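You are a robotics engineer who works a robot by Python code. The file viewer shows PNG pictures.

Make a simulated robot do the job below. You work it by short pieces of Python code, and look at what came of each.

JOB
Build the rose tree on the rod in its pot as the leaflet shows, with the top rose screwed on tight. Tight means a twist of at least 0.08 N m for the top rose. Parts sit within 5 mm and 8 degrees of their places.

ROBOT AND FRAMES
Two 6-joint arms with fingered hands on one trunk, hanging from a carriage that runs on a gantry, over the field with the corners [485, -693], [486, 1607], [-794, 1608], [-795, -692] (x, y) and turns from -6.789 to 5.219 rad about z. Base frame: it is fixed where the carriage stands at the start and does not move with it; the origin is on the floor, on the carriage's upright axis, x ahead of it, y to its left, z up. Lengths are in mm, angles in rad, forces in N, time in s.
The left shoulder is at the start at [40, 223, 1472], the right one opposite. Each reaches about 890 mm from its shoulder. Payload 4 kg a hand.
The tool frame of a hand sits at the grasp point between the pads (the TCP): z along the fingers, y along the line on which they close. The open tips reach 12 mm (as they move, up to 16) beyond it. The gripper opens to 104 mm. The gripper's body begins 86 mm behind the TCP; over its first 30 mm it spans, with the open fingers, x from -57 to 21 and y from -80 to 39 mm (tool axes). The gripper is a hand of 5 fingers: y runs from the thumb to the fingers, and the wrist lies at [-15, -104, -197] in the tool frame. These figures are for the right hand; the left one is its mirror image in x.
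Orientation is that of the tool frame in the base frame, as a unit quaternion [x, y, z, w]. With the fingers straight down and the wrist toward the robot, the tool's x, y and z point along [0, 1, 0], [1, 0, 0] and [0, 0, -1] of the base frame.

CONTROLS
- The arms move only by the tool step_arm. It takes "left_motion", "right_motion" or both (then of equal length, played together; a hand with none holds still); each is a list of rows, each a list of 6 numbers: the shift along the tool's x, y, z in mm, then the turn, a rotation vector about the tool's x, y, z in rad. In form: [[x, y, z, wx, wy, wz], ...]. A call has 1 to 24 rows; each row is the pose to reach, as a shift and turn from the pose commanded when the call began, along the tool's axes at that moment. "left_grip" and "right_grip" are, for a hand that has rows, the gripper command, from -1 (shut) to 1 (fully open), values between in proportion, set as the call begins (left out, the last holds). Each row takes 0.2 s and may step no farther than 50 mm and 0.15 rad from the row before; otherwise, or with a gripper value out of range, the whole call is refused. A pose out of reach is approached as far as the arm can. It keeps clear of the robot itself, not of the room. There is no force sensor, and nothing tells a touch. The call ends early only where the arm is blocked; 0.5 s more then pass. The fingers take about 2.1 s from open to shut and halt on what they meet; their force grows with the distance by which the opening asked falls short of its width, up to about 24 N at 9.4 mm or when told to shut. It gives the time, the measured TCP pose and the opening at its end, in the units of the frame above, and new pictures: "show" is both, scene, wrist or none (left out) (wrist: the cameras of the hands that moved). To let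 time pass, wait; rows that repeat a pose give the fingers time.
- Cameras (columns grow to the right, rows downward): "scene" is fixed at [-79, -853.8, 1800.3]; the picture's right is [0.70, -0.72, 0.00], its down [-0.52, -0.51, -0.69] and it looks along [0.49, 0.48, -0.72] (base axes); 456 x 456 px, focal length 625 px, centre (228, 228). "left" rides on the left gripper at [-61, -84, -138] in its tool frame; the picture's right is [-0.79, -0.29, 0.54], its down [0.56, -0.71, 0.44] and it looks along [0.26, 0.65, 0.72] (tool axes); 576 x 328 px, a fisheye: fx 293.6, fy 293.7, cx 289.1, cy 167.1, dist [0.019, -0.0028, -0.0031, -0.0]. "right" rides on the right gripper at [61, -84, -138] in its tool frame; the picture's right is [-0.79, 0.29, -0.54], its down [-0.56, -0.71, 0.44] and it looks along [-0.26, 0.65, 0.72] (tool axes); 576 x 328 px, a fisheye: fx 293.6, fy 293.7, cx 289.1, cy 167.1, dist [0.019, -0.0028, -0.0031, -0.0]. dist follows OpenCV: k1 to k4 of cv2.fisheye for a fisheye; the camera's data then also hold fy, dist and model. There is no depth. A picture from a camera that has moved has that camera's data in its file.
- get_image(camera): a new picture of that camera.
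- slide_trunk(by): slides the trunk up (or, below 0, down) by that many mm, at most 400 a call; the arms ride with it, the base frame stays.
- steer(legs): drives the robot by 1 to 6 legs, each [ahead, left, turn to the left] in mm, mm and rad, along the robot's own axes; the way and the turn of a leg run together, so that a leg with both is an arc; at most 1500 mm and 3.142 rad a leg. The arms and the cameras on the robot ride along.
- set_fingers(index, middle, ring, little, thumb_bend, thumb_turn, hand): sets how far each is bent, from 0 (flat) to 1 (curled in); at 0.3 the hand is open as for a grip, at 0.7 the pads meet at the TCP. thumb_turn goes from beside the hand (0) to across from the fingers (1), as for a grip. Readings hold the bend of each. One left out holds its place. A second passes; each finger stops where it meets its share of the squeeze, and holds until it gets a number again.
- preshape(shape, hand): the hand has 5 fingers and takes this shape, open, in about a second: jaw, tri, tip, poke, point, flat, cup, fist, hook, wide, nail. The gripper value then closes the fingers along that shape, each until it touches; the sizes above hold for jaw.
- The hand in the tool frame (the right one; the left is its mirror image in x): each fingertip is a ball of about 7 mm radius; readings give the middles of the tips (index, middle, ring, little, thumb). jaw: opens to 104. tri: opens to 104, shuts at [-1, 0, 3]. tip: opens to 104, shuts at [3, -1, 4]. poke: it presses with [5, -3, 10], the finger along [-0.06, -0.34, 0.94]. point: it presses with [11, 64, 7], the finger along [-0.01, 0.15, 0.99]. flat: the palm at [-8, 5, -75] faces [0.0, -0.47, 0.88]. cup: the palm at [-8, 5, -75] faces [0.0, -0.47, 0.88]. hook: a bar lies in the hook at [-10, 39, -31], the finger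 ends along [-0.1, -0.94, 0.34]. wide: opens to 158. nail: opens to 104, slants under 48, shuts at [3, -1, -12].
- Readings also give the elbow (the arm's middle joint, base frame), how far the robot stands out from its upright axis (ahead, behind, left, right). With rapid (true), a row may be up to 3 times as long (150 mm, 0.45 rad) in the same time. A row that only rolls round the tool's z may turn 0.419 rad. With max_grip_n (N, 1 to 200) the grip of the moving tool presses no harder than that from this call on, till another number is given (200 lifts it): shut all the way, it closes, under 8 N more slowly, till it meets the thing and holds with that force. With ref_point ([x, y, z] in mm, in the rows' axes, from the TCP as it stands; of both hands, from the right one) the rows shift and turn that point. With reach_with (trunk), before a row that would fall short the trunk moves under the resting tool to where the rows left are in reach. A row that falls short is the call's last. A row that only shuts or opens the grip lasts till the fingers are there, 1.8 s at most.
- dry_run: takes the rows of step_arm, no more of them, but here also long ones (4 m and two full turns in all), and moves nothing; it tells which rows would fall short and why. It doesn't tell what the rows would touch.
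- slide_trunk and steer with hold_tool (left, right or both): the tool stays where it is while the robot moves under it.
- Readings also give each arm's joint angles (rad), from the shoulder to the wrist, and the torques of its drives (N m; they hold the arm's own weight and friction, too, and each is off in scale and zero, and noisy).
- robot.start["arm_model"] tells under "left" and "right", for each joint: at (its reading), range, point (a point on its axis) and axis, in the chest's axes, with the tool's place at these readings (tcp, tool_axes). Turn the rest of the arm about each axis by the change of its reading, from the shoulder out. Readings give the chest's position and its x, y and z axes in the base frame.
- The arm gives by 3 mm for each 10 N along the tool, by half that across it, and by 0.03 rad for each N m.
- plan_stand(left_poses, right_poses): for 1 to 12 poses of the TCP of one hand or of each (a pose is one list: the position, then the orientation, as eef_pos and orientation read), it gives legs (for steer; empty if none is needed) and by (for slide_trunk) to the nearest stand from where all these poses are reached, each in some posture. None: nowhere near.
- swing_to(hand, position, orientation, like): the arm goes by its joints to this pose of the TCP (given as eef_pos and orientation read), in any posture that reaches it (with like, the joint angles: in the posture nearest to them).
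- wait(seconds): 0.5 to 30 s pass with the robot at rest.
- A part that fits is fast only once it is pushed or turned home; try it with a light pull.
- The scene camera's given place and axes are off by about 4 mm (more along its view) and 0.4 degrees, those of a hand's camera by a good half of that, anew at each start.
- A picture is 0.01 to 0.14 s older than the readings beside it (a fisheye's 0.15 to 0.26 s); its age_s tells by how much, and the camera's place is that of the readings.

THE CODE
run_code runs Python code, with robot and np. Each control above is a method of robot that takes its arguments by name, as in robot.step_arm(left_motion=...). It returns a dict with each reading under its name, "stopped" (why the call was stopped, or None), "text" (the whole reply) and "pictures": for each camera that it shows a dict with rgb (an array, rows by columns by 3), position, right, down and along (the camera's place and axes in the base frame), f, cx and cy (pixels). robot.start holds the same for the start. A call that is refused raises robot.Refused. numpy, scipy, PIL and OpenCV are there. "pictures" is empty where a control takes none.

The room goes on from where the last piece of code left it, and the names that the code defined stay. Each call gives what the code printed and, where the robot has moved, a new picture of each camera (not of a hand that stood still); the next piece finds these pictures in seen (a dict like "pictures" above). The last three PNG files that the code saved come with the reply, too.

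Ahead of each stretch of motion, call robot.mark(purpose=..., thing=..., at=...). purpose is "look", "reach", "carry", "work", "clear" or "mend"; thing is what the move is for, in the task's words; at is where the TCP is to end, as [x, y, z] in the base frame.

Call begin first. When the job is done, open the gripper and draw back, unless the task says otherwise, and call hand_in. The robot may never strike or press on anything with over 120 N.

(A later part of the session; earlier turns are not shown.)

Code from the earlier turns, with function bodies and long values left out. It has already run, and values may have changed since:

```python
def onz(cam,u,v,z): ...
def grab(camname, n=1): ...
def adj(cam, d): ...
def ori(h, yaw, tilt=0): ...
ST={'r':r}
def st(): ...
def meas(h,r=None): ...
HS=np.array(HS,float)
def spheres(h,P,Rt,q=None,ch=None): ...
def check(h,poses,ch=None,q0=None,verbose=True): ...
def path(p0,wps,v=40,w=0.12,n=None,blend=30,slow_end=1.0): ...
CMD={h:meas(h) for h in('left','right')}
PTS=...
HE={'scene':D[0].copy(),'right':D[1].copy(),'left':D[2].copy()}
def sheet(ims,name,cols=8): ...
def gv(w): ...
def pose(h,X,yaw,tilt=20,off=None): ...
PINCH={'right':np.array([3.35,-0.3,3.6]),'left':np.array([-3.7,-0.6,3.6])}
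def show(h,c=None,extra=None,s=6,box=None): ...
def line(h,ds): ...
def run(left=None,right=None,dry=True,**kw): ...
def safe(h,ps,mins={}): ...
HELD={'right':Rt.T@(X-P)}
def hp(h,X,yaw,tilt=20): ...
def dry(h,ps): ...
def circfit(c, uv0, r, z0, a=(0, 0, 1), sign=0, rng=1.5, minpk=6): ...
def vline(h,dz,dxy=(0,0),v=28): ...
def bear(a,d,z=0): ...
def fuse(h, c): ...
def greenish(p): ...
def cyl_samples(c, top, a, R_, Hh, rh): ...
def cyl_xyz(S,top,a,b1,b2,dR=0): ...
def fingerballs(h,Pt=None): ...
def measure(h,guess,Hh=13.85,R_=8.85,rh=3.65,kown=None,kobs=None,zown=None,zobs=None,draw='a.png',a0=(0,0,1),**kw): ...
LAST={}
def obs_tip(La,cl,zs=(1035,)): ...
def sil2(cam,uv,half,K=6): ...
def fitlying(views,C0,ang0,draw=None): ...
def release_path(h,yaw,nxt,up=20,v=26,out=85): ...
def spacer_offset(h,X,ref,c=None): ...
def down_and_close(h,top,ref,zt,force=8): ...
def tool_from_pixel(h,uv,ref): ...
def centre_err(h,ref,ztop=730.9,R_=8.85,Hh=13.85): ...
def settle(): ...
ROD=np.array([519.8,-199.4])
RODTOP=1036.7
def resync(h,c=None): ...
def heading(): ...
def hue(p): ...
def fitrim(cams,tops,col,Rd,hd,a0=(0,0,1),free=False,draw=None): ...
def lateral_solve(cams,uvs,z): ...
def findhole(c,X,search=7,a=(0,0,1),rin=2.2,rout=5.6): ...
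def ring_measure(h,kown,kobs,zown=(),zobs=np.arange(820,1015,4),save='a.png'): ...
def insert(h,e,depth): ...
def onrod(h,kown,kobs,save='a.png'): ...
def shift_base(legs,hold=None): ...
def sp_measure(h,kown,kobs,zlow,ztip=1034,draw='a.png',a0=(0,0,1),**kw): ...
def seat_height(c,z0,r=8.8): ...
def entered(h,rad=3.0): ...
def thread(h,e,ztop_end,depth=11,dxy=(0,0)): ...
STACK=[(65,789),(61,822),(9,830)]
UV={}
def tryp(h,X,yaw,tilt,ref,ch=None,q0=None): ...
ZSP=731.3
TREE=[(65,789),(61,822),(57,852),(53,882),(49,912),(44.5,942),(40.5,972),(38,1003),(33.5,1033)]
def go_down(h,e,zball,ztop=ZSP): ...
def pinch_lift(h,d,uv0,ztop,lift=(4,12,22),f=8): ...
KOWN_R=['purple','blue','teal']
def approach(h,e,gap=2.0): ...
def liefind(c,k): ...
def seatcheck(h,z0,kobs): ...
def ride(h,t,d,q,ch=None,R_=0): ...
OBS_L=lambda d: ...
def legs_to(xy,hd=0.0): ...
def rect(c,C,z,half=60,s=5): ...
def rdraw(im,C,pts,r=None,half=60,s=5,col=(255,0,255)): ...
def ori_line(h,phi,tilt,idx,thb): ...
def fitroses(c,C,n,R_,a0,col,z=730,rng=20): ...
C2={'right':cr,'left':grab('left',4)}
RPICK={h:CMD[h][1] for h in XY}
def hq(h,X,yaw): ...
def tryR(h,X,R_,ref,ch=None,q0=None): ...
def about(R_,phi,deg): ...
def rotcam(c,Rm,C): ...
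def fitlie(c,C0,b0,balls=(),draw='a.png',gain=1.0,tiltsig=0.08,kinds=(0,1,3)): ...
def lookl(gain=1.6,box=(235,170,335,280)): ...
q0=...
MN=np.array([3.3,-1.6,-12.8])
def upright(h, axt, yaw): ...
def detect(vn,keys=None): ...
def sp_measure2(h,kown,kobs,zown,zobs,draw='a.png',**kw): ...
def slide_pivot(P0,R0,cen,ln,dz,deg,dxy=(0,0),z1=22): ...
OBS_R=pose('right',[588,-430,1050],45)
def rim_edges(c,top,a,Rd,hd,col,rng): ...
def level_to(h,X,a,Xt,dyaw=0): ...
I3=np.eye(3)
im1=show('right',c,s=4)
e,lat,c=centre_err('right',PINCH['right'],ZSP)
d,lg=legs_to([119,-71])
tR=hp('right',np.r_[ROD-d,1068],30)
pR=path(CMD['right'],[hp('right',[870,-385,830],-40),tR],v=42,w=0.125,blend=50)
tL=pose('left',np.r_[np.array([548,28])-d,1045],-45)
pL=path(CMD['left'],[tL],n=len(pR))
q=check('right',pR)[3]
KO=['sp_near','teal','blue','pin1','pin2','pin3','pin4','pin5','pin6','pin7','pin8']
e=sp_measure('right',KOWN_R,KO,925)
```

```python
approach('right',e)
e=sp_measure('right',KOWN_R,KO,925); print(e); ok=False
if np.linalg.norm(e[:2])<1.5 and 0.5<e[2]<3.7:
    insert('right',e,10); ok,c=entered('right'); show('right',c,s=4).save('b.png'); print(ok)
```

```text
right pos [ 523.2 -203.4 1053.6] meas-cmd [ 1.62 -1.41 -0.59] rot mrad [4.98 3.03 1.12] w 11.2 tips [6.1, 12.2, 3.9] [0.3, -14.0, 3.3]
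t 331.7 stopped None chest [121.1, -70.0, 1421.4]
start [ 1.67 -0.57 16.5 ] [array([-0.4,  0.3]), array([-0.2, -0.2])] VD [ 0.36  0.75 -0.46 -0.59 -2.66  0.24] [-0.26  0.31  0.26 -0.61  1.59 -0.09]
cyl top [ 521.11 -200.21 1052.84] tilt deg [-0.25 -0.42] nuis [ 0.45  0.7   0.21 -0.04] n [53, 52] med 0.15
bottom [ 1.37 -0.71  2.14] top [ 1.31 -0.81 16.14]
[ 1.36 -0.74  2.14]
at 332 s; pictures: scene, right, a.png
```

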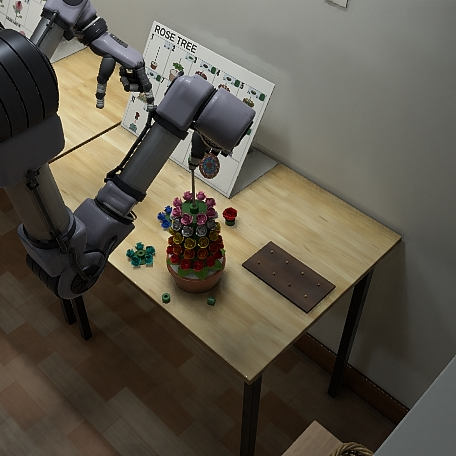

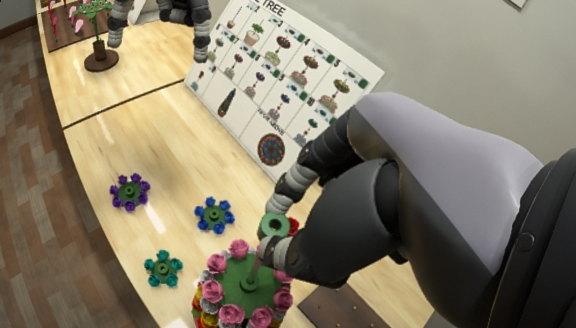

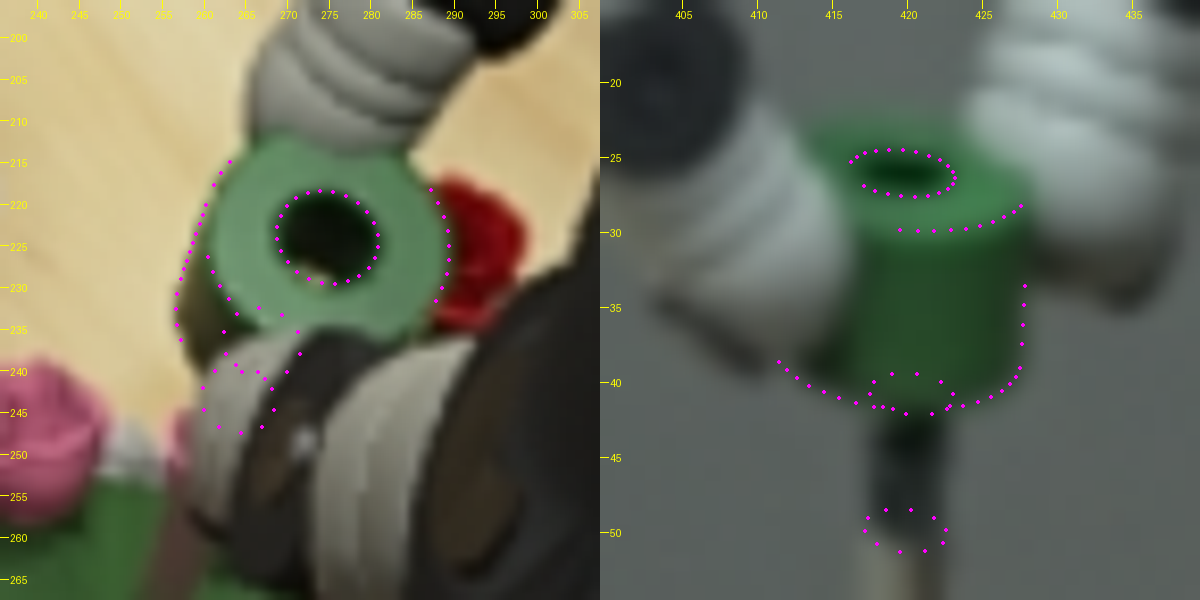

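```python
d=np.array([-1.4,0.62,0]); r=run(right=line('right',[d+[0,0,z] for z in(0,-0.8,-3,-6,-10)])); settle()
ok,c=entered('right'); show('right',c,s=4).save('b.png'); print(ok)
```

```text
right pos [ 520.4 -201.4 1044.9] meas-cmd [ 0.22 -0.03  0.71] rot mrad [4.98 3.03 1.12] w 13.8 tips [5.9, 11.4, 3.9] [0.3, -14.6, 1.8]
t 333.6 stopped None chest [121.0, -70.0, 1421.4]
hole pixel moved [ 0.63 -0.59] bright samples 21
True
at 334 s; pictures: scene, right, b.png
```

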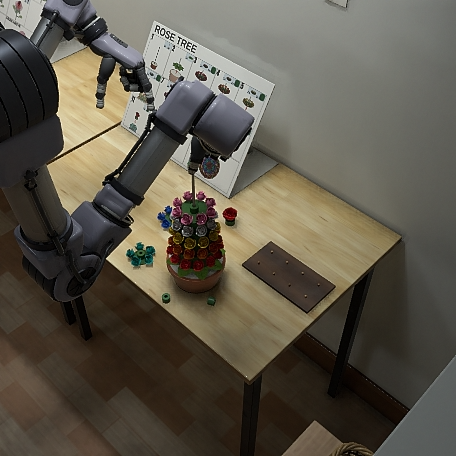

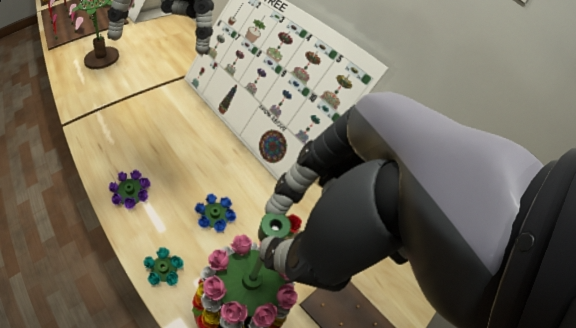

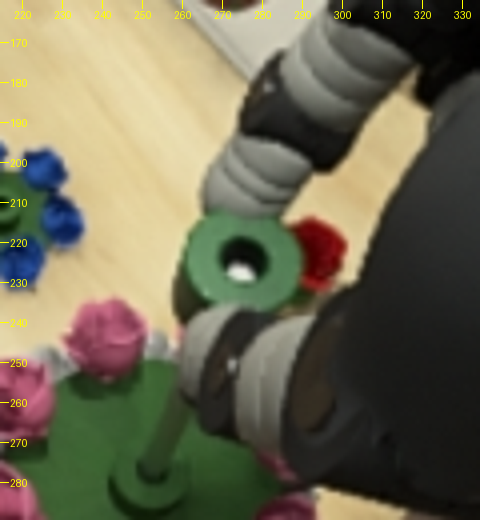

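```python
ps=vline('right',954.5-(RODTOP+e[2]+14-10),(-0.3,0.3),v=30); safe('right',ps,dict(rod=8))
r=run(right=ps)
robot.mark(purpose='clear',thing='spacer 6',at=[560,-270,975])
r=run(right=line('right',[[0,0,0]]),right_grip=gv(28)); settle()
seatcheck('right',947.3,KO)
```

```text
right n 5 ikerr 0.0 margin 0.25 dq 0.08 {'rod': 11, 'stack': 27, 'table': 251, 'leaflet': 315, 'wall': 357} q [-0.08 -0.09  2.05  0.49 -1.53 -0.34]
right pos [ 520.6 -201.9  955.7] meas-cmd [ 0.72 -0.83 -0.15] rot mrad [5.96 4.73 1.3 ] w 12.2 tips [5.9, 11.4, 3.9] [-0.8, -14.4, 2.9]
t 335.5 stopped None chest [121.1, -70.0, 1421.4]
right pos [ 520.3 -201.9  955.9] meas-cmd [ 0.42 -0.83  0.05] rot mrad [4.98 3.03 1.12] w 27.5 tips [6.5, 19.9, 4.1] [-0.8, -22.0, 3.3]
t 337.1 stopped None chest [121.0, -70.0, 1421.4]
pinch [ 518.32 -198.83  954.19] own (np.float32(62.346745), np.float64(947.8)) 27.5
obs (np.float32(38.38742), np.float64(946.8))
at 338 s; pictures: scene, right, a.png
```

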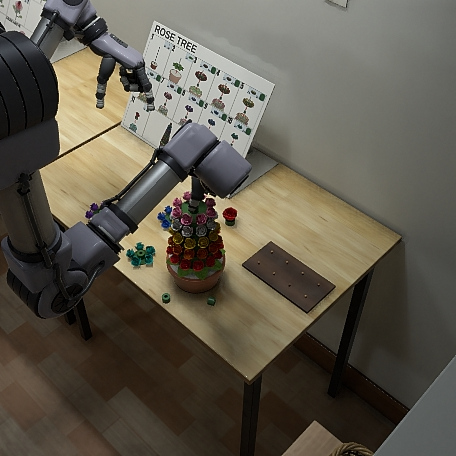

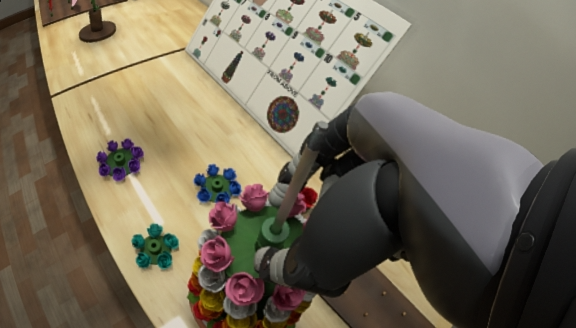

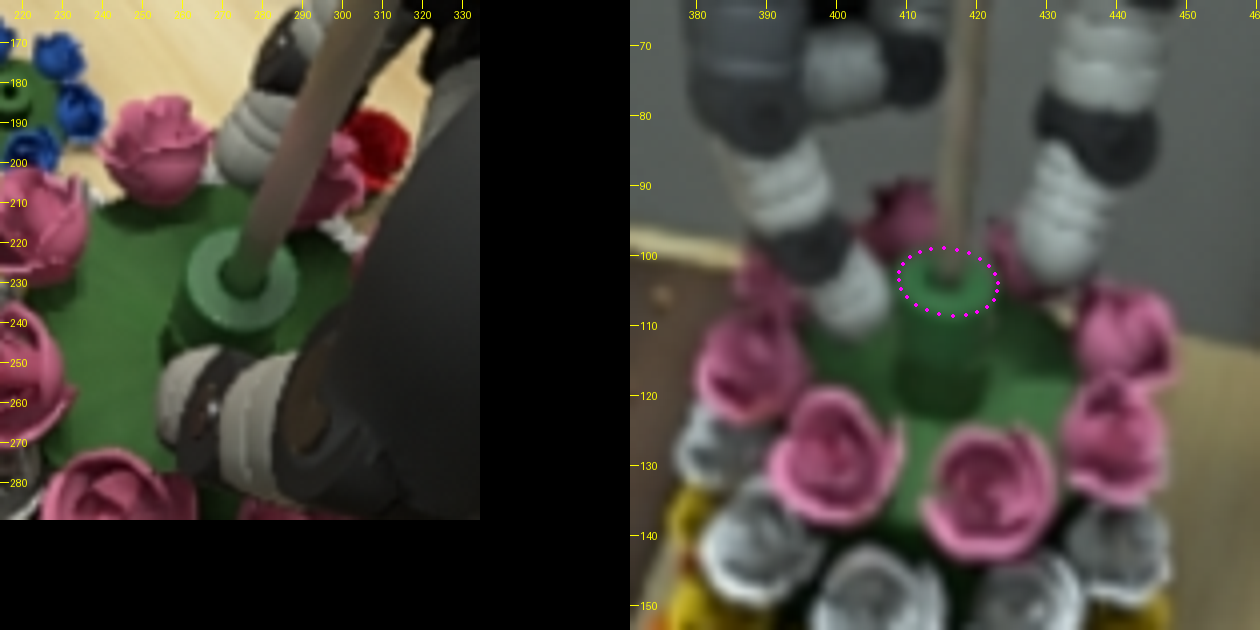

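```python
STACK[:]=TREE[:6]+[(9,948)]
def tipsL(w): y=(w+15.7)/2; return np.array([-6.2-3.4*(y-13)/30,y-1.0,4.5]),np.array([0.1,-y-1.3,2.9])
IDX,THB=tipsL(62); MID=(IDX+THB)/2; phi=-48.9
RP=ori_line('left',phi,25,IDX,THB); Xp=PTS['purple']; Mp=Xp[:2]+bear(phi+90,8.9,0)[:2]
robot.mark(purpose='reach',thing='purple rose ring',at=[*Mp,730])
pR=release_path('right',30,[pose('right',[585,-380,1010],40),OBS_R],up=16,v=36,out=80); n=max(len(pR),11)
pR=path(CMD['right'],[pR[0],pR[1],pR[2],OBS_R],n=n,blend=10)
pL=path(CMD['left'],[(np.r_[Mp,830]-RP@MID,RP),(np.r_[Mp,756]-RP@MID,RP)],n=n)
safe('right',pR,dict(rod=8)); safe('left',pL)
r=run(left=pL,right=pR,left_grip=gv(78)); settle()
def ringlook(h,k,n_,R_,a0,ref,save='a.png'):
    c=grab(h,4); P,Rt,cc=fuse(h,c); uv,rr=circfit(cc,findhole(cc,PTS[k]),3.6,733.5,sign=1); C=onz(cc,*uv,733.5); print(k,uv,C,'mid',P+Rt@ref,st()[h+'_gripper_width'],st()[h+'_fingertips'][::4])
    tips=[P+Rt@np.array(t) for t in st()[h+'_fingertips'][::4]]
    sheet([rdraw(rdraw(rect(cc,C,730,60,5),C,[C[:2]]+[C[:2]+bear(a0+360/n_*i,R_,0)[:2] for i in range(n_)],10,60,5),C,tips,8,60,5,(0,255,255)),show(h,c,None,s=3,box=(220,130,410,328))],save)
    return c,C,P,Rt
c,C,P,Rt=ringlook('left','purple',7,32,-10.3,MID)
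```

```text
right n 11 ikerr 0.0 margin 0.34 dq 0.12 {'rod': 19, 'stack': 37, 'table': 261, 'leaflet': 318, 'wall': 276} q [ 0.27  0.72  1.69  1.38 -1.57 -0.46]
left n 11 ikerr 0.0 margin 0.14 dq 0.14 {'rod': 207, 'stack': 190, 'table': 50, 'leaflet': 188, 'wall': 318} q [ 0.06  0.09  1.26  0.85 -1.2  -0.86]
left pos [495.4 102.8 758.3] meas-cmd [-3.63  1.62  0.87] rot mrad [ 0.69 14.34 -8.15] w 80.4 tips [-10.4, 44.4, 5.1] [-0.1, -47.1, 3.2]
right pos [ 592.9 -433.2 1051.3] meas-cmd [ 1.67 -1.09 -0.89] rot mrad [ 5.14 -0.6  -1.62] w 27.5 tips [6.5, 19.9, 4.1] [-0.8, -22.0, 3.3]
t 340.3 stopped None chest [121.0, -70.0, 1421.4]
purple [316.24 232.02] [488.06  91.31 733.5 ] mid [490.36  98.7  756.74] 80.4 [[-10.4, 44.4, 5.1], [-0.1, -47.1, 3.2]]
at 341 s; pictures: scene, right, left, a.png
```

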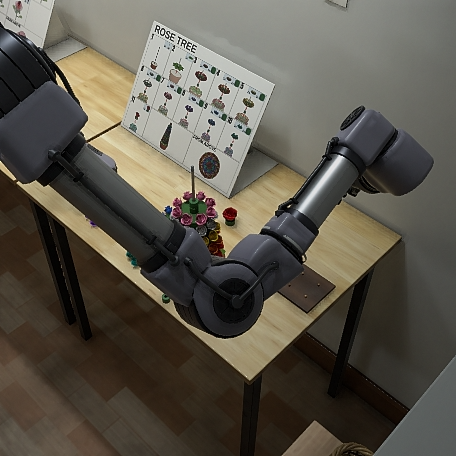

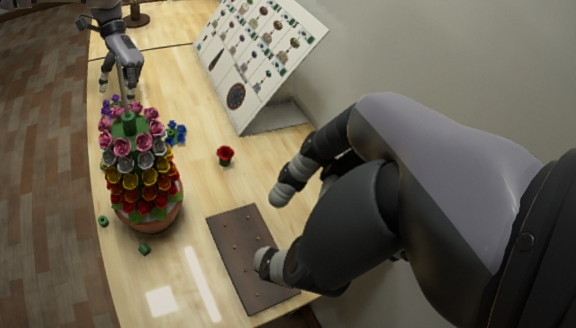

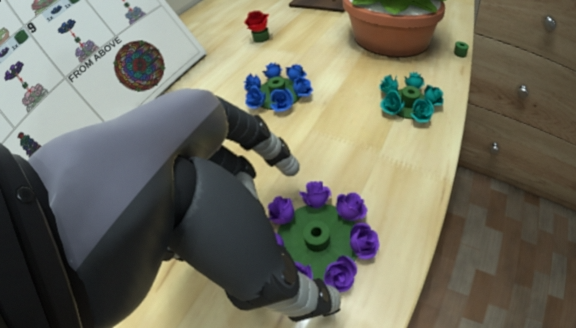

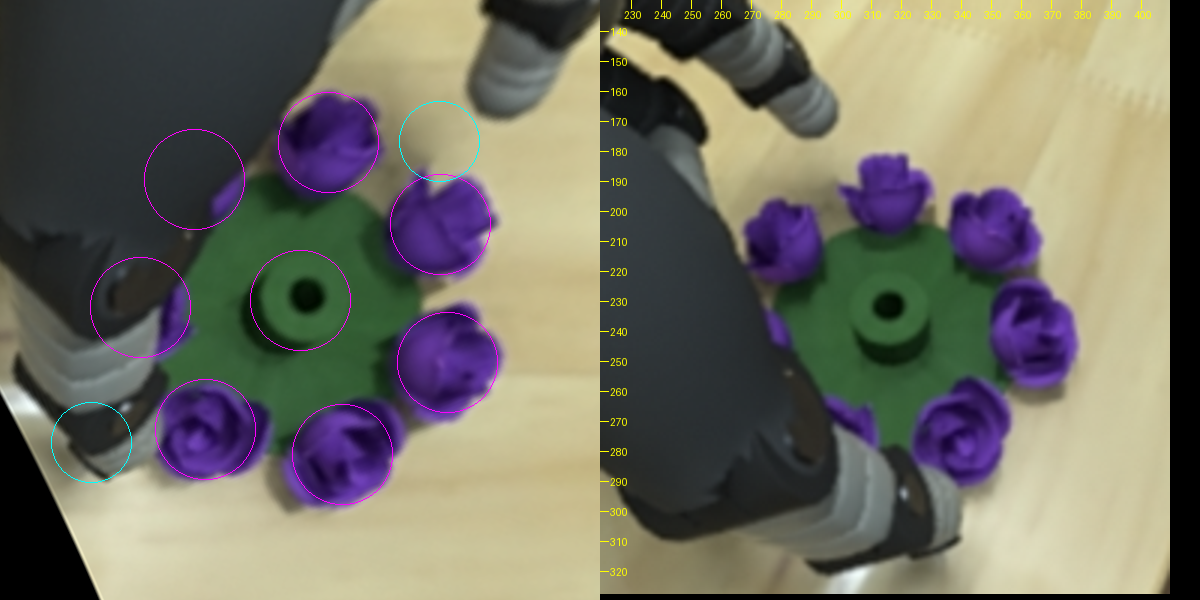

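```python
def ringpick(h,k,C,P,Rt,ref,Mxy,zb=730.6,wexp=62,f=8):
    d=np.r_[Mxy,zb]-(P+Rt@ref); print('d',d)
    r=run(**{h:line(h,[d*[.8,.8,.25],d*[1,1,.6],d*[1,1,.88],d])})
    r=run(**{h:line(h,[[0,0,0]]),h+'_grip':-1},max_grip_n=f); settle(); settle()
    c1=grab(h,4); P,Rt,cc=fuse(h,c1); uv,rr=circfit(cc,findhole(cc,C,search=10),3.6,733.5,sign=1); HELD[h]=Rt.T@(onz(cc,*uv,733.5)-P); RPICK[h]=CMD[h][1]; w=st()[h+'_gripper_width']
    print('closed',w,uv,HELD[h],'mid',P+Rt@ref); box=(220,130,410,328); ims=[show(h,c1,None,s=3,box=box)]; C2[h]=c1; UV[h]=uv
    if abs(w-wexp)<5:
        robot.mark(purpose='carry',thing=k+' rose ring',at=[519.8,-199.4,1074])
        r=run(**{h:line(h,[[0,0,z] for z in(4,12,24,34)])}); settle()
        c2=grab(h,3); P,Rt,cc=fuse(h,c2); X=P+Rt@HELD[h]; print('lifted',st()[h+'_gripper_width'],circfit(cc,uv,3.6,X[2],sign=1)); ims.append(show(h,c2,None,s=3,box=box))
    sheet(ims,'a.png')
ringpick('left','purple',C,P,Rt,MID,C[:2]+bear(phi+90,8.9,0)[:2])
```

```text
d [  4.41  -1.55 -26.14]
left pos [498.4  98.6 732.6] meas-cmd [-5.04 -1.03  1.31] rot mrad [ 2.47 15.14 -8.55] w 80.4 tips [-10.4, 44.4, 5.1] [-0.1, -47.1, 3.2]
t 342.0 stopped None chest [120.9, -70.0, 1421.4]
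left pos [498.5  98.7 732.7] meas-cmd [-4.94 -0.93  1.41] rot mrad [ 3.46 17.72 -9.1 ] w 66.7 tips [-9.1, 39.0, 4.6] [0.4, -38.9, 3.2]
t 343.3 stopped None chest [121.0, -70.0, 1421.4]
closed 60.1 [316.22 214.03] [-13.28   1.18   4.68] mid [495.12  96.72 730.75]
left pos [501.2 100.2 766.8] meas-cmd [-2.24  0.57  1.51] rot mrad [ 2.47 15.14 -8.55] w 60.1 tips [-9.3, 37.3, 4.3] [0.9, -37.1, 2.9]
t 346.3 stopped None chest [121.1, -70.0, 1421.4]
lifted 60.1 (array([316.09, 213.62]), np.float64(3.503584814946306))
at 347 s; pictures: scene, left, a.png
```

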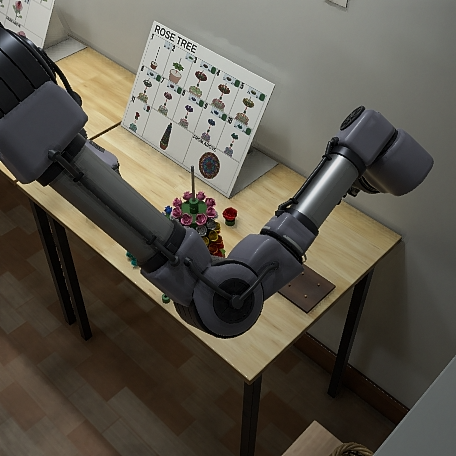

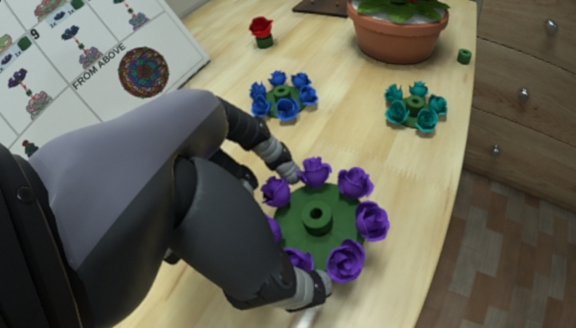

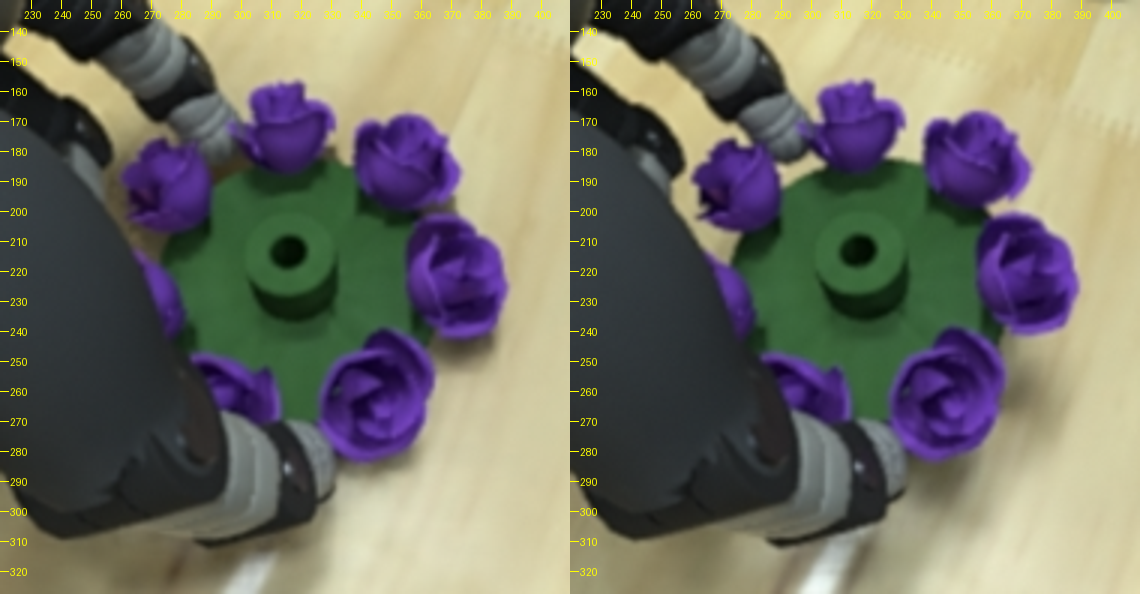

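```python
d,lg=legs_to([119,-331])
pL=path(CMD['left'],[hq('left',np.r_[ROD-d,1072],-40)],v=42); safe('left',pL); r=run(left=pL)
assert (meas('left')[0]+meas('left')[1]@HELD['left'])[2]>1067
shift_base(lg,hold='right')
KR=['sp_near','blue','pin1','pin2','pin5','pin6','pin8']; ZR=np.r_[np.arange(955,1000,6),np.arange(1000,1024,2)]
e=ring_measure('left',['lie2'],KR,zobs=ZR); print(e)
ct=adj(C2['left'],HE['left']); _,Rd,hd=fitrim([ct],[onz(ct,*UV['left'],733.5)],'purple',30.3,14.8,free=True)
X=LAST['X']; a1,_,_=fitrim([LAST['cw']],[X],'purple',30.3,14.8,a0=(0.05,0.05,1)); a,_,_=fitrim([LAST['cw'],LAST['co']],[X,X],'purple',30.3,14.8,a0=a1,draw='b.png')
```

```text
left n 9 ikerr 0.0 margin 0.11 dq 0.17 {'rod': 247, 'stack': 204, 'table': 78, 'leaflet': 197, 'wall': 336} q [ 0.15  0.06  2.18  0.79 -1.9  -0.11]
left pos [ 531.8   72.  1070.9] meas-cmd [ 1.92 -1.12  0.19] rot mrad [ 4.   12.7  -6.12] w 60.1 tips [-9.3, 37.3, 4.3] [0.9, -37.1, 2.9]
t 349.0 stopped None chest [121.0, -70.1, 1421.4]
steer None [118.6, -333.3, 1422.3] 0.0015 []
left pos [ 530.5 -189.5 1072. ] meas-cmd [0.27 0.13 0.57] rot mrad [ 0.06 10.88 -7.09] w 60.1 tips [-9.3, 37.3, 4.3] [0.9, -37.1, 2.9]
right pos [ 591.1 -435.2 1050.3] meas-cmd [-1.07 -0.57 -0.64] rot mrad [ 4.82 -0.46 -3.43] w 27.0 tips [6.5, 19.9, 4.1] [-0.8, -22.0, 3.3]
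t 355.3 stopped None chest [118.6, -333.1, 1422.3]
VD [-0.22  0.54 -0.13 -1.32 -0.38  0.49] [ 1.11 -0.09  0.13 -0.65 -0.04  1.48] u [315.56 213.17] [116.65  20.26]
tri [ 2.66 -0.3  37.8 ] [array([-1.2, -0.5]), array([-0.7,  0.3])] lateral [ 3.42 -2.37]
[ 3.23 -1.85 37.8 ]
purple tilt deg [0. 0.] Rd 30.14 hd 13.56 n [18] med 2.72
purple tilt deg [3.92 3.68] Rd 30.29 hd 14.80 n [16] med 0.92
purple tilt deg [3.85 3.48] Rd 30.36 hd 14.91 n [15, 10] med 0.49
at 355 s; pictures: scene, left, a.png, b.png
```

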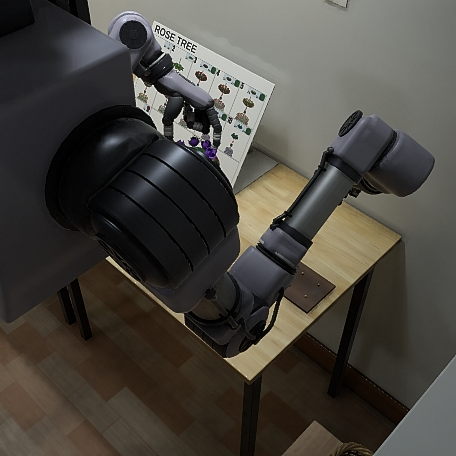

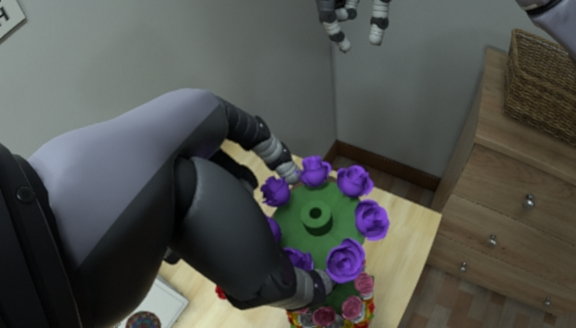

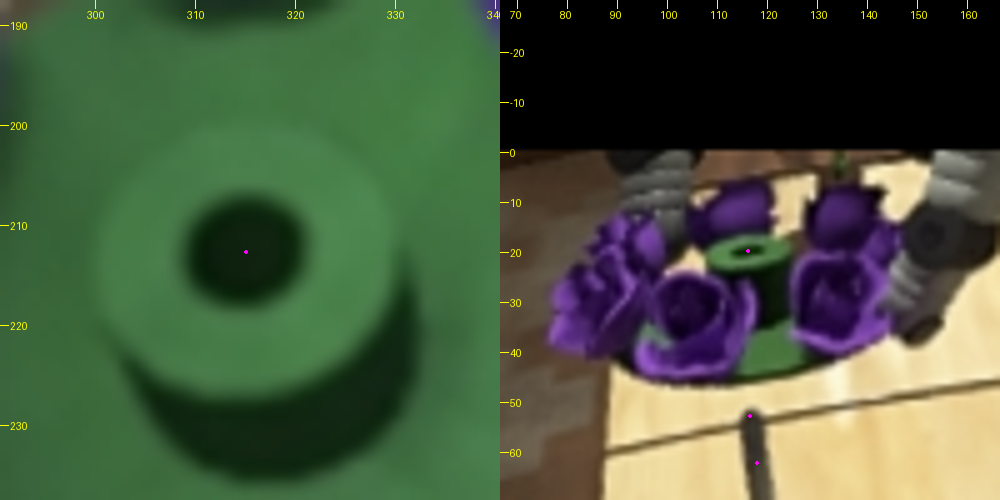

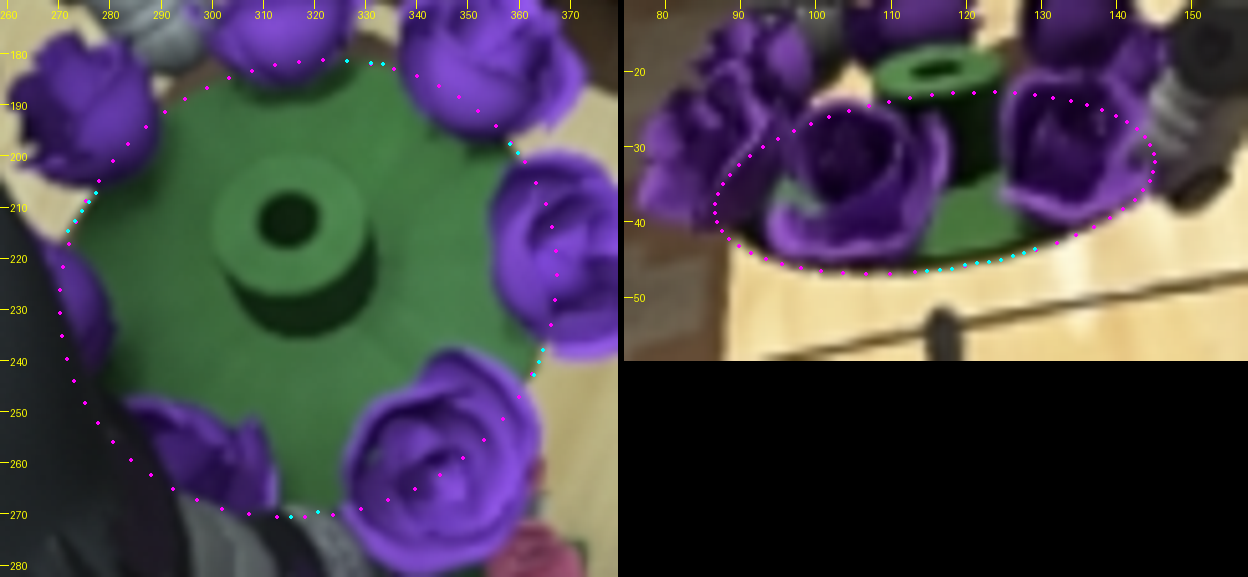

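```python
X=np.r_[ROD+[2.9,-0.6],RODTOP+37.8]
ps=level_to('left',X,a,np.r_[ROD,RODTOP+19.5],10); print(dry('left',ps+[(ps[-1][0]+[0,0,z],ps[-1][1]) for z in(-40,-90)])); r=run(left=ps); settle()
ZR2=np.r_[np.arange(955,1000,6),np.arange(1000,1012,3)]
e=ring_measure('left',['lie2'],KR,zobs=ZR2); print(e)
X=LAST['X']; a,_,_=fitrim([LAST['cw'],LAST['co']],[X,X],'purple',30.3,14.8,draw='b.png')
```

```text
every row is in reach
left pos [ 524.2 -187.  1053.9] meas-cmd [-1.26  0.72 -0.4 ] rot mrad [ 5.4  10.79 -9.35] w 59.9 tips [-9.3, 37.3, 4.3] [0.9, -37.1, 2.9]
t 356.8 stopped None chest [118.6, -333.1, 1422.3]
VD [-0.64  0.81 -0.04 -1.58 -1.18  0.98] [ 1.1  -0.05  0.12 -0.86 -0.07  1.77] u [315.31 212.97] [114.71  36.49]
tri [-0.63  0.63 19.56] [array([-0.6, -0.3]), array([-0.3,  0.2])] lateral [-0.27  0.09]
[-0.36  0.23 19.56]
purple tilt deg [-0.17  0.44] Rd 30.37 hd 15.10 n [20, 18] med 0.86
at 357 s; pictures: scene, left, a.png, b.png
```

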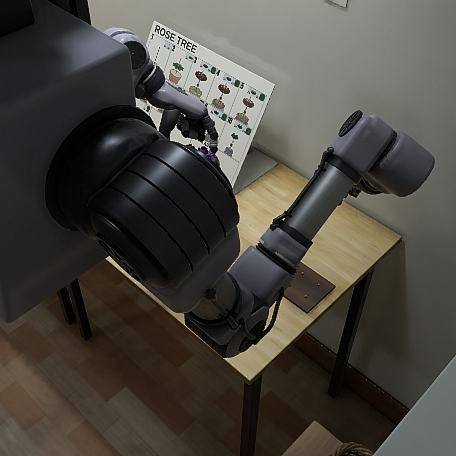

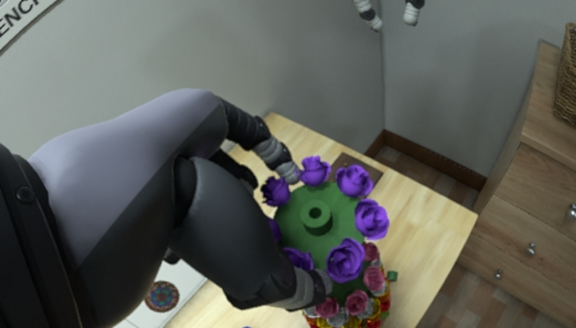

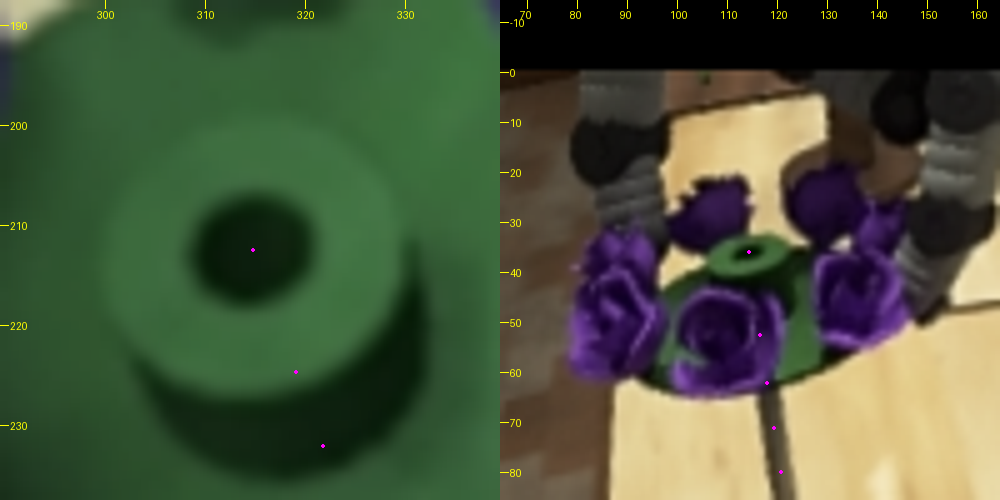

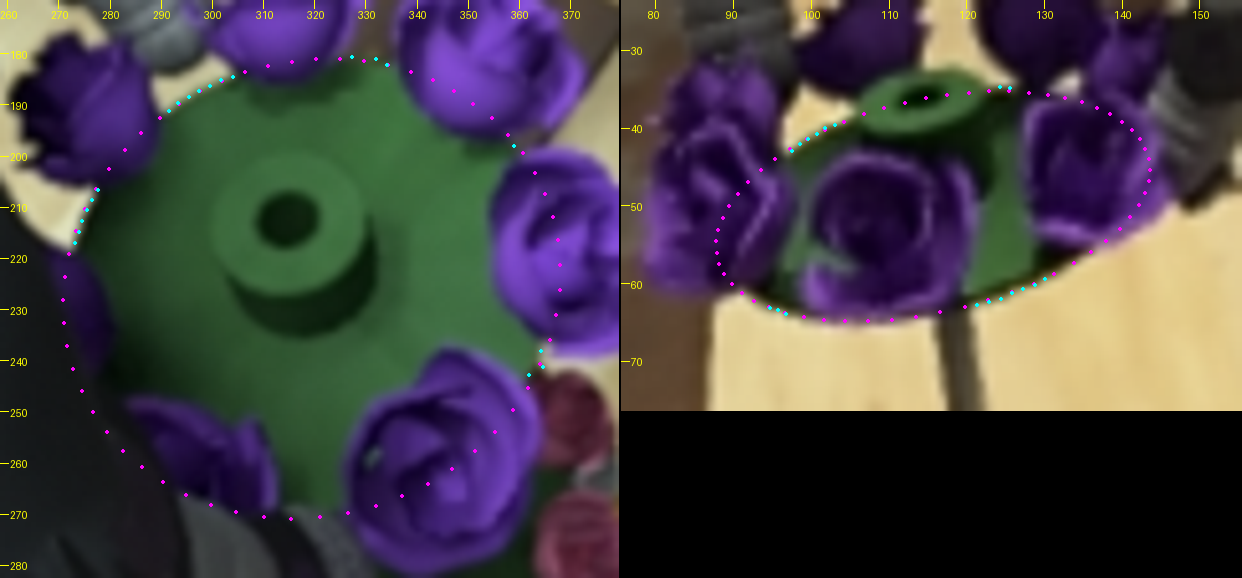

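```python
insert('left',np.array([-0.35,0.25,0]),12)
e=ring_measure('left',['lie2'],KR,zobs=ZR2[ZR2<1003]); print(e, st()['left_joint torques'])
```

```text
left pos [ 523.7 -187.3 1043.3] meas-cmd [-2.11  0.67  1.  ] rot mrad [  3.4    9.65 -10.76] w 59.9 tips [-9.3, 37.3, 4.3] [0.9, -37.1, 2.9]
t 358.4 stopped None chest [118.5, -333.2, 1422.3]
VD [-1.06  0.51  0.08 -0.89 -1.94  0.94] [ 1.1  -0.08  0.1  -0.53  0.23  1.08] u [315.35 212.99] [115.76  46.4 ]
tri [-0.82  0.85  7.66] [array([-0.6, -0.3]), array([-0.3,  0.2])] lateral [-0.46  0.32]
[-0.55  0.45  7.66] [10.09, -2.43, 1.03, 5.84, -0.06, 0.62, 0.23]
at 359 s; pictures: scene, left, a.png
```

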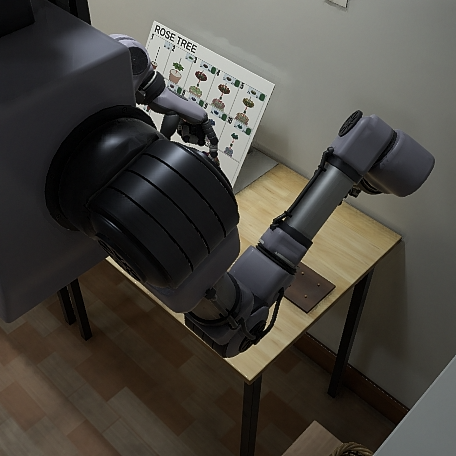

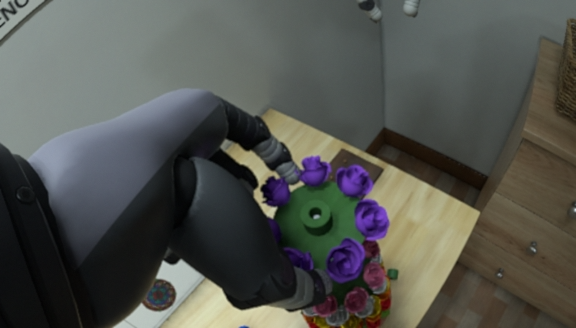

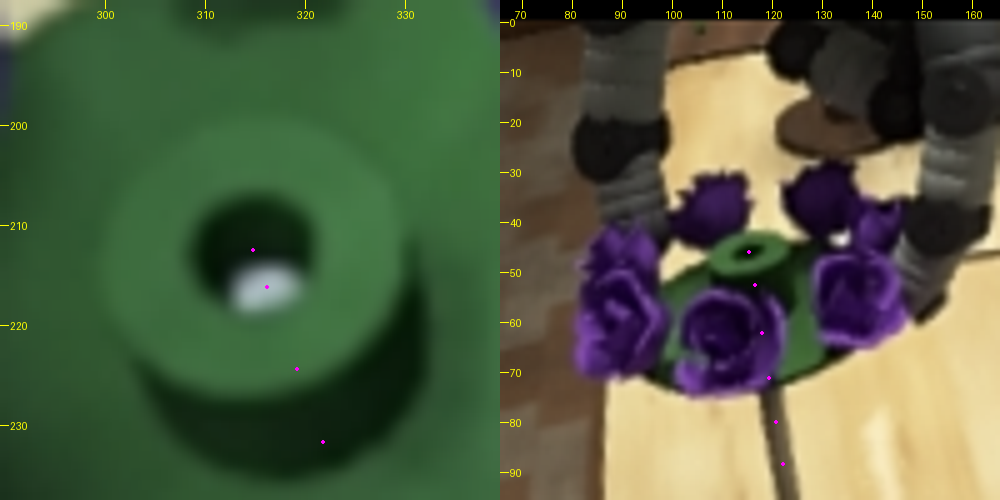

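```python
ps=vline('left',966.3-(RODTOP+e[2]),(1.0,0.2),v=28); safe('left',ps,dict(rod=6)); r=run(left=ps)
robot.mark(purpose='clear',thing='purple rose ring',at=[570,-120,1000])
r=run(left=line('left',[[0,0,0]]),left_grip=gv(75)); settle()
seatcheck('left',963.3,KR)
```

```text
left n 4 ikerr 0.0 margin 0.26 dq 0.08 {'rod': 20, 'stack': 36, 'table': 260, 'leaflet': 289, 'wall': 350} q [-0.05 -0.05  2.04  0.51 -1.56 -0.31]
left pos [ 524.3 -187.1  963.7] meas-cmd [-2.51  0.67 -0.55] rot mrad [  5.81  13.33 -11.52] w 59.4 tips [-9.3, 37.3, 4.3] [0.1, -36.7, 3.2]
t 360.1 stopped None chest [118.6, -333.2, 1422.4]
left pos [ 524.4 -186.8  964.1] meas-cmd [-2.41  0.97 -0.15] rot mrad [ 3.7   9.8  -9.05] w 72.6 tips [-10.3, 43.6, 3.9] [-0.6, -45.1, 3.3]
t 361.8 stopped None chest [118.6, -333.1, 1422.3]
pinch [ 521.75 -188.83  961.88] own (np.float32(53.491222), np.float64(961.05)) 72.6
obs (np.float32(69.249985), np.float64(963.3))
at 362 s; pictures: scene, left, a.png
```

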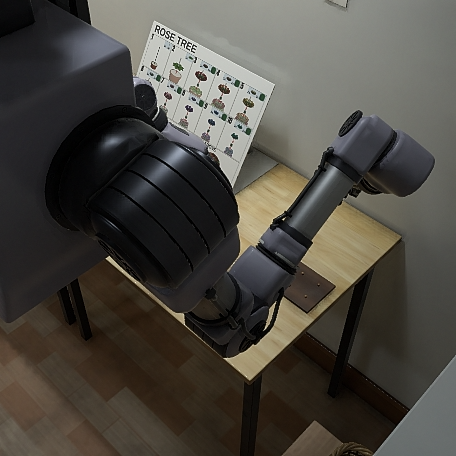

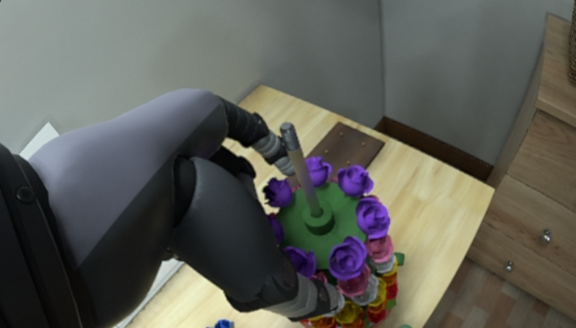

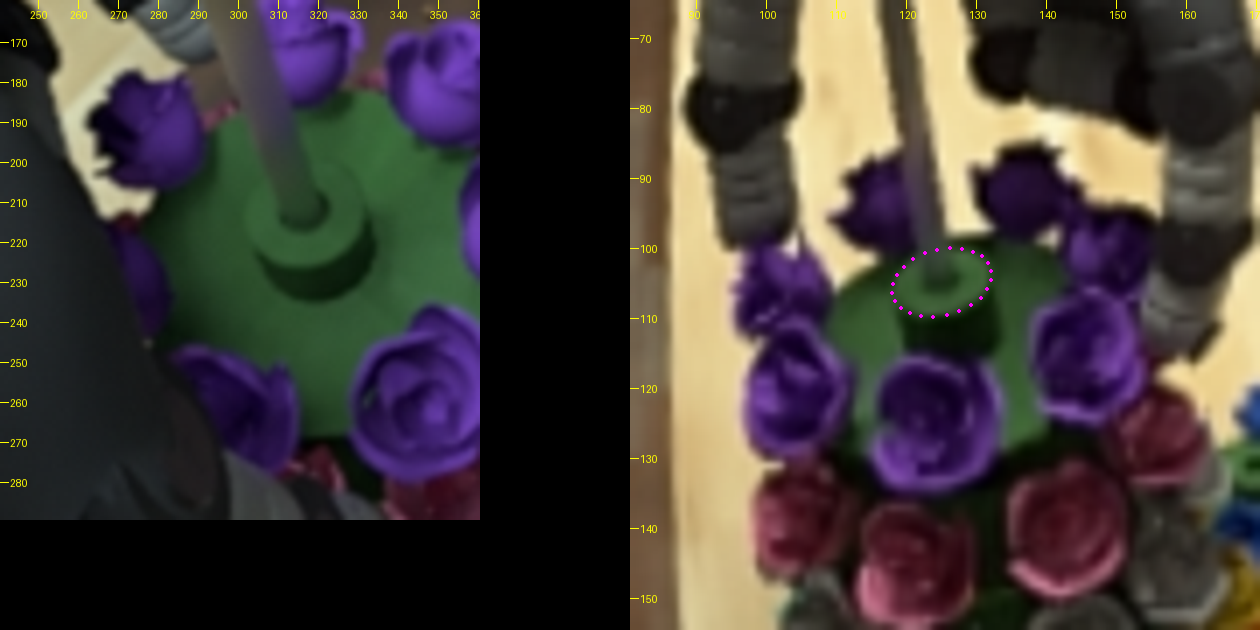

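```python
STACK[:]=TREE[:7]; TREE[6]=(42,970.5); STACK[:]=TREE[:7]
HS_tip=HS.copy(); HS_nail=np.r_[HS_tip[4:],[[8,22,-13,8],[8,40,-17,9],[10,48,-30,9],[11,55,-42,10],[11,45,-62,11],[11,36,-80,12],[0,-23,-13,9],[0,-50,-16,10],[0,-52,-35,12],[0,-50,-60,15]]]
def clear_pot(sp):
    # finer tree: tapered pot, then rings
    rr=np.linalg.norm(sp[:,:2]-ROD,axis=1); prof=[(50,717),(53,735),(56.5,750),(59,763),(65,764),(65,789),(61,797),(61,822)]+[(a,b) for a,b in STACK[2:]]
    d=np.min([np.hypot(np.maximum(rr-a,0),np.maximum(np.abs(sp[:,2]-b+6)-6,0)) for a,b in prof+[(65,777),(61,810),(57,840),(53,870)]],0)-sp[:,3]; return d
HS=HS_nail; L2=PTS['lie2']; chA=(np.array([119,-71,1422.]),I3)
for yw in(-8,-3,3):
    for tl in(6,10,14):
        R_=ori('right',yw,tl); P_=np.r_[L2[:2],729]-R_@MN; dd=clear_pot(spheres('right',P_,R_)); t=tryR('right',np.r_[L2[:2],729],R_,MN,chA,np.array([-0.2,0,1.4,0.2,-.5,0]))
        print(yw,tl,np.sort(dd)[:3].round(0),np.argsort(dd)[:3],t[0],t[3])
ax_=np.array([0.95,-0.26,0.17])
for yw in(0,15,30):
    R3=upright('right',ax_,yw); Hh_=np.array([1.4,-0.4,-9.5])+6.9*ax_
    print(yw,[tryR('right',np.r_[ROD,z],R3,Hh_,chA,q0)[1:] for z in(1066,1043)])
```

```text
-8 6 [7. 7. 7.] [ 9 20 21] 0.0 [-0.2  -0.12  1.27 -0.2  -0.42  0.27]
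-8 10 [10. 10. 11.] [18 20  9] 0.0 [-0.2  -0.1   1.3  -0.02 -0.43  0.16]
-8 14 [11. 14. 14.] [18 19 20] 0.0 [-0.2  -0.07  1.32  0.15 -0.44  0.07]
-3 6 [3. 4. 5.] [20 21 18] 0.0 [-0.2  -0.1   1.3  -0.04 -0.45  0.06]
-3 10 [6. 6. 7.] [18 20 19] 0.0 [-0.2  -0.07  1.32  0.13 -0.47 -0.02]
-3 14 [ 7.  9. 10.] [18 19 20] 0.0 [-0.19 -0.04  1.33  0.29 -0.49 -0.1 ]
3 6 [-2. -1.  0.] [20 19 18] 0.0 [-0.19 -0.08  1.33  0.13 -0.5  -0.15]
3 10 [1. 1. 2.] [18 19 20] 0.0 [-0.19 -0.05  1.34  0.28 -0.53 -0.21]
3 14 [2. 3. 5.] [18 19 20] 0.0 [-0.18 -0.01  1.34  0.42 -0.55 -0.27]
0 [(0.53, {'rod': 9, 'stack': 21, 'table': 265, 'leaflet': 340, 'wall': 361}, array([-0.3 ,  0.33,  1.98,  1.77, -0.78,  0.46])), (0.62, {'rod': 9, 'stack': 4, 'table': 242, 'leaflet': 329, 'wall': 361}, array([-0.29,  0.31,  1.9 ,  1.82, -0.81,  0.37]))]
15 [(0.68, {'rod': 9, 'stack': 21, 'table': 265, 'leaflet': 328, 'wall': 354}, array([-0.15,  0.37,  1.83,  1.86, -1.08,  0.43])), (0.75, {'rod': 9, 'stack': 4, 'table': 242, 'leaflet': 317, 'wall': 354}, array([-0.13,  0.34,  1.75,  1.87, -1.11,  0.36]))]
30 [(0.6, {'rod': 9, 'stack': 21, 'table': 265, 'leaflet': 319, 'wall': 348}, array([ 0.02,  0.34,  1.65,  1.88, -1.4 ,  0.42])), (0.58, {'rod': 9, 'stack': 4, 'table': 242, 'leaflet': 308, 'wall': 348}, array([ 0.04,  0.32,  1.57,  1.86, -1.43,  0.35]))]
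at 362 s; pictures: none, as the robot has not moved
```

```python
d,lg=legs_to([119,-71]); P,Rt=CMD['left']
tL=pose('left',[575,-110,1045],-45)
RN=ori('right',-5,10); tR=(np.r_[L2[:2]-d+[-4,-28],775]-RN@MN,RN)
pR=path(CMD['right'],[tR],v=42); n=max(len(pR),10)
pR=path(CMD['right'],[tR],n=n); pL=path(CMD['left'],[(P+[0,0,15],Rt),(P+bear(55,18,28),Rt),(P+bear(58,60,45),Rt),tL],n=n,blend=8)
safe('right',pR); print(ride('right',tR,d,check('right',pR,verbose=False)[3])); HS=HS_tip; safe('left',pL,dict(rod=6)); HS=HS_nail
ST['r']=robot.preshape(shape='nail',hand='right')
r=run(left=pL,right=pR,right_grip=gv(30))
robot.mark(purpose='reach',thing='spacer 7 (lying)',at=[488,-277,717])
shift_base(lg)
cr=grab('right',4); P,Rt,cc=fuse('right',cr); print(P+Rt@MN,st()['right_gripper_width'])
xy,ang=fitlying([(cc,24)],L2,[np.radians(115)],draw='a.png'); print(xy,ang)
```

```text
right n 10 ikerr 0.0 margin 0.20 dq 0.16 {'rod': 223, 'stack': 200, 'table': 47, 'leaflet': 422, 'wall': 283} q [-0.28 -0.02  1.55  0.12 -0.61  0.06]
{'rod': 93, 'stack': 31, 'table': 47, 'leaflet': 308, 'wall': 394}
left n 10 ikerr 0.0 margin 0.29 dq 0.07 {'rod': 21, 'stack': 18, 'table': 270, 'leaflet': 272, 'wall': 289} q [ 0.23  0.34  1.94  1.02 -1.72 -0.29]
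left pos [ 577.2 -108.2 1047.7] meas-cmd [-1.03 -0.31  0.51] rot mrad [ 6.65 10.31 -5.75] w 72.6 tips [-10.3, 43.6, 3.9] [-0.6, -45.1, 3.3]
right pos [ 487.8 -567.7  761. ] meas-cmd [ 2.63  0.68 -0.82] rot mrad [ 2.59 -2.21 -2.4 ] w 30.5 tips [7.7, 20.4, -11.5] [1.0, -23.6, -12.6]
t 365.8 stopped None chest [118.6, -333.0, 1422.4]
steer None [120.1, -71.6, 1422.6] 0.0031 []
left pos [ 578.5  154.2 1046.9] meas-cmd [0.53 0.15 0.13] rot mrad [ 6.21 12.26 -5.66] w 72.6 tips [-10.3, 43.6, 3.9] [-0.6, -45.1, 3.3]
right pos [ 486.  -305.6  761. ] meas-cmd [-0.81 -1.82 -1.05] rot mrad [ 2.71  0.61 -3.75] w 30.4 tips [7.7, 20.4, -11.5] [1.0, -23.6, -12.6]
t 368.6 stopped None chest [120.1, -71.1, 1422.6]
[ 485.28 -302.67  775.23] 30.4
[(117, np.float64(5.3))]
[ 487.93 -278.74] 117.0039152796302
at 369 s; pictures: scene, right, left, a.png
```

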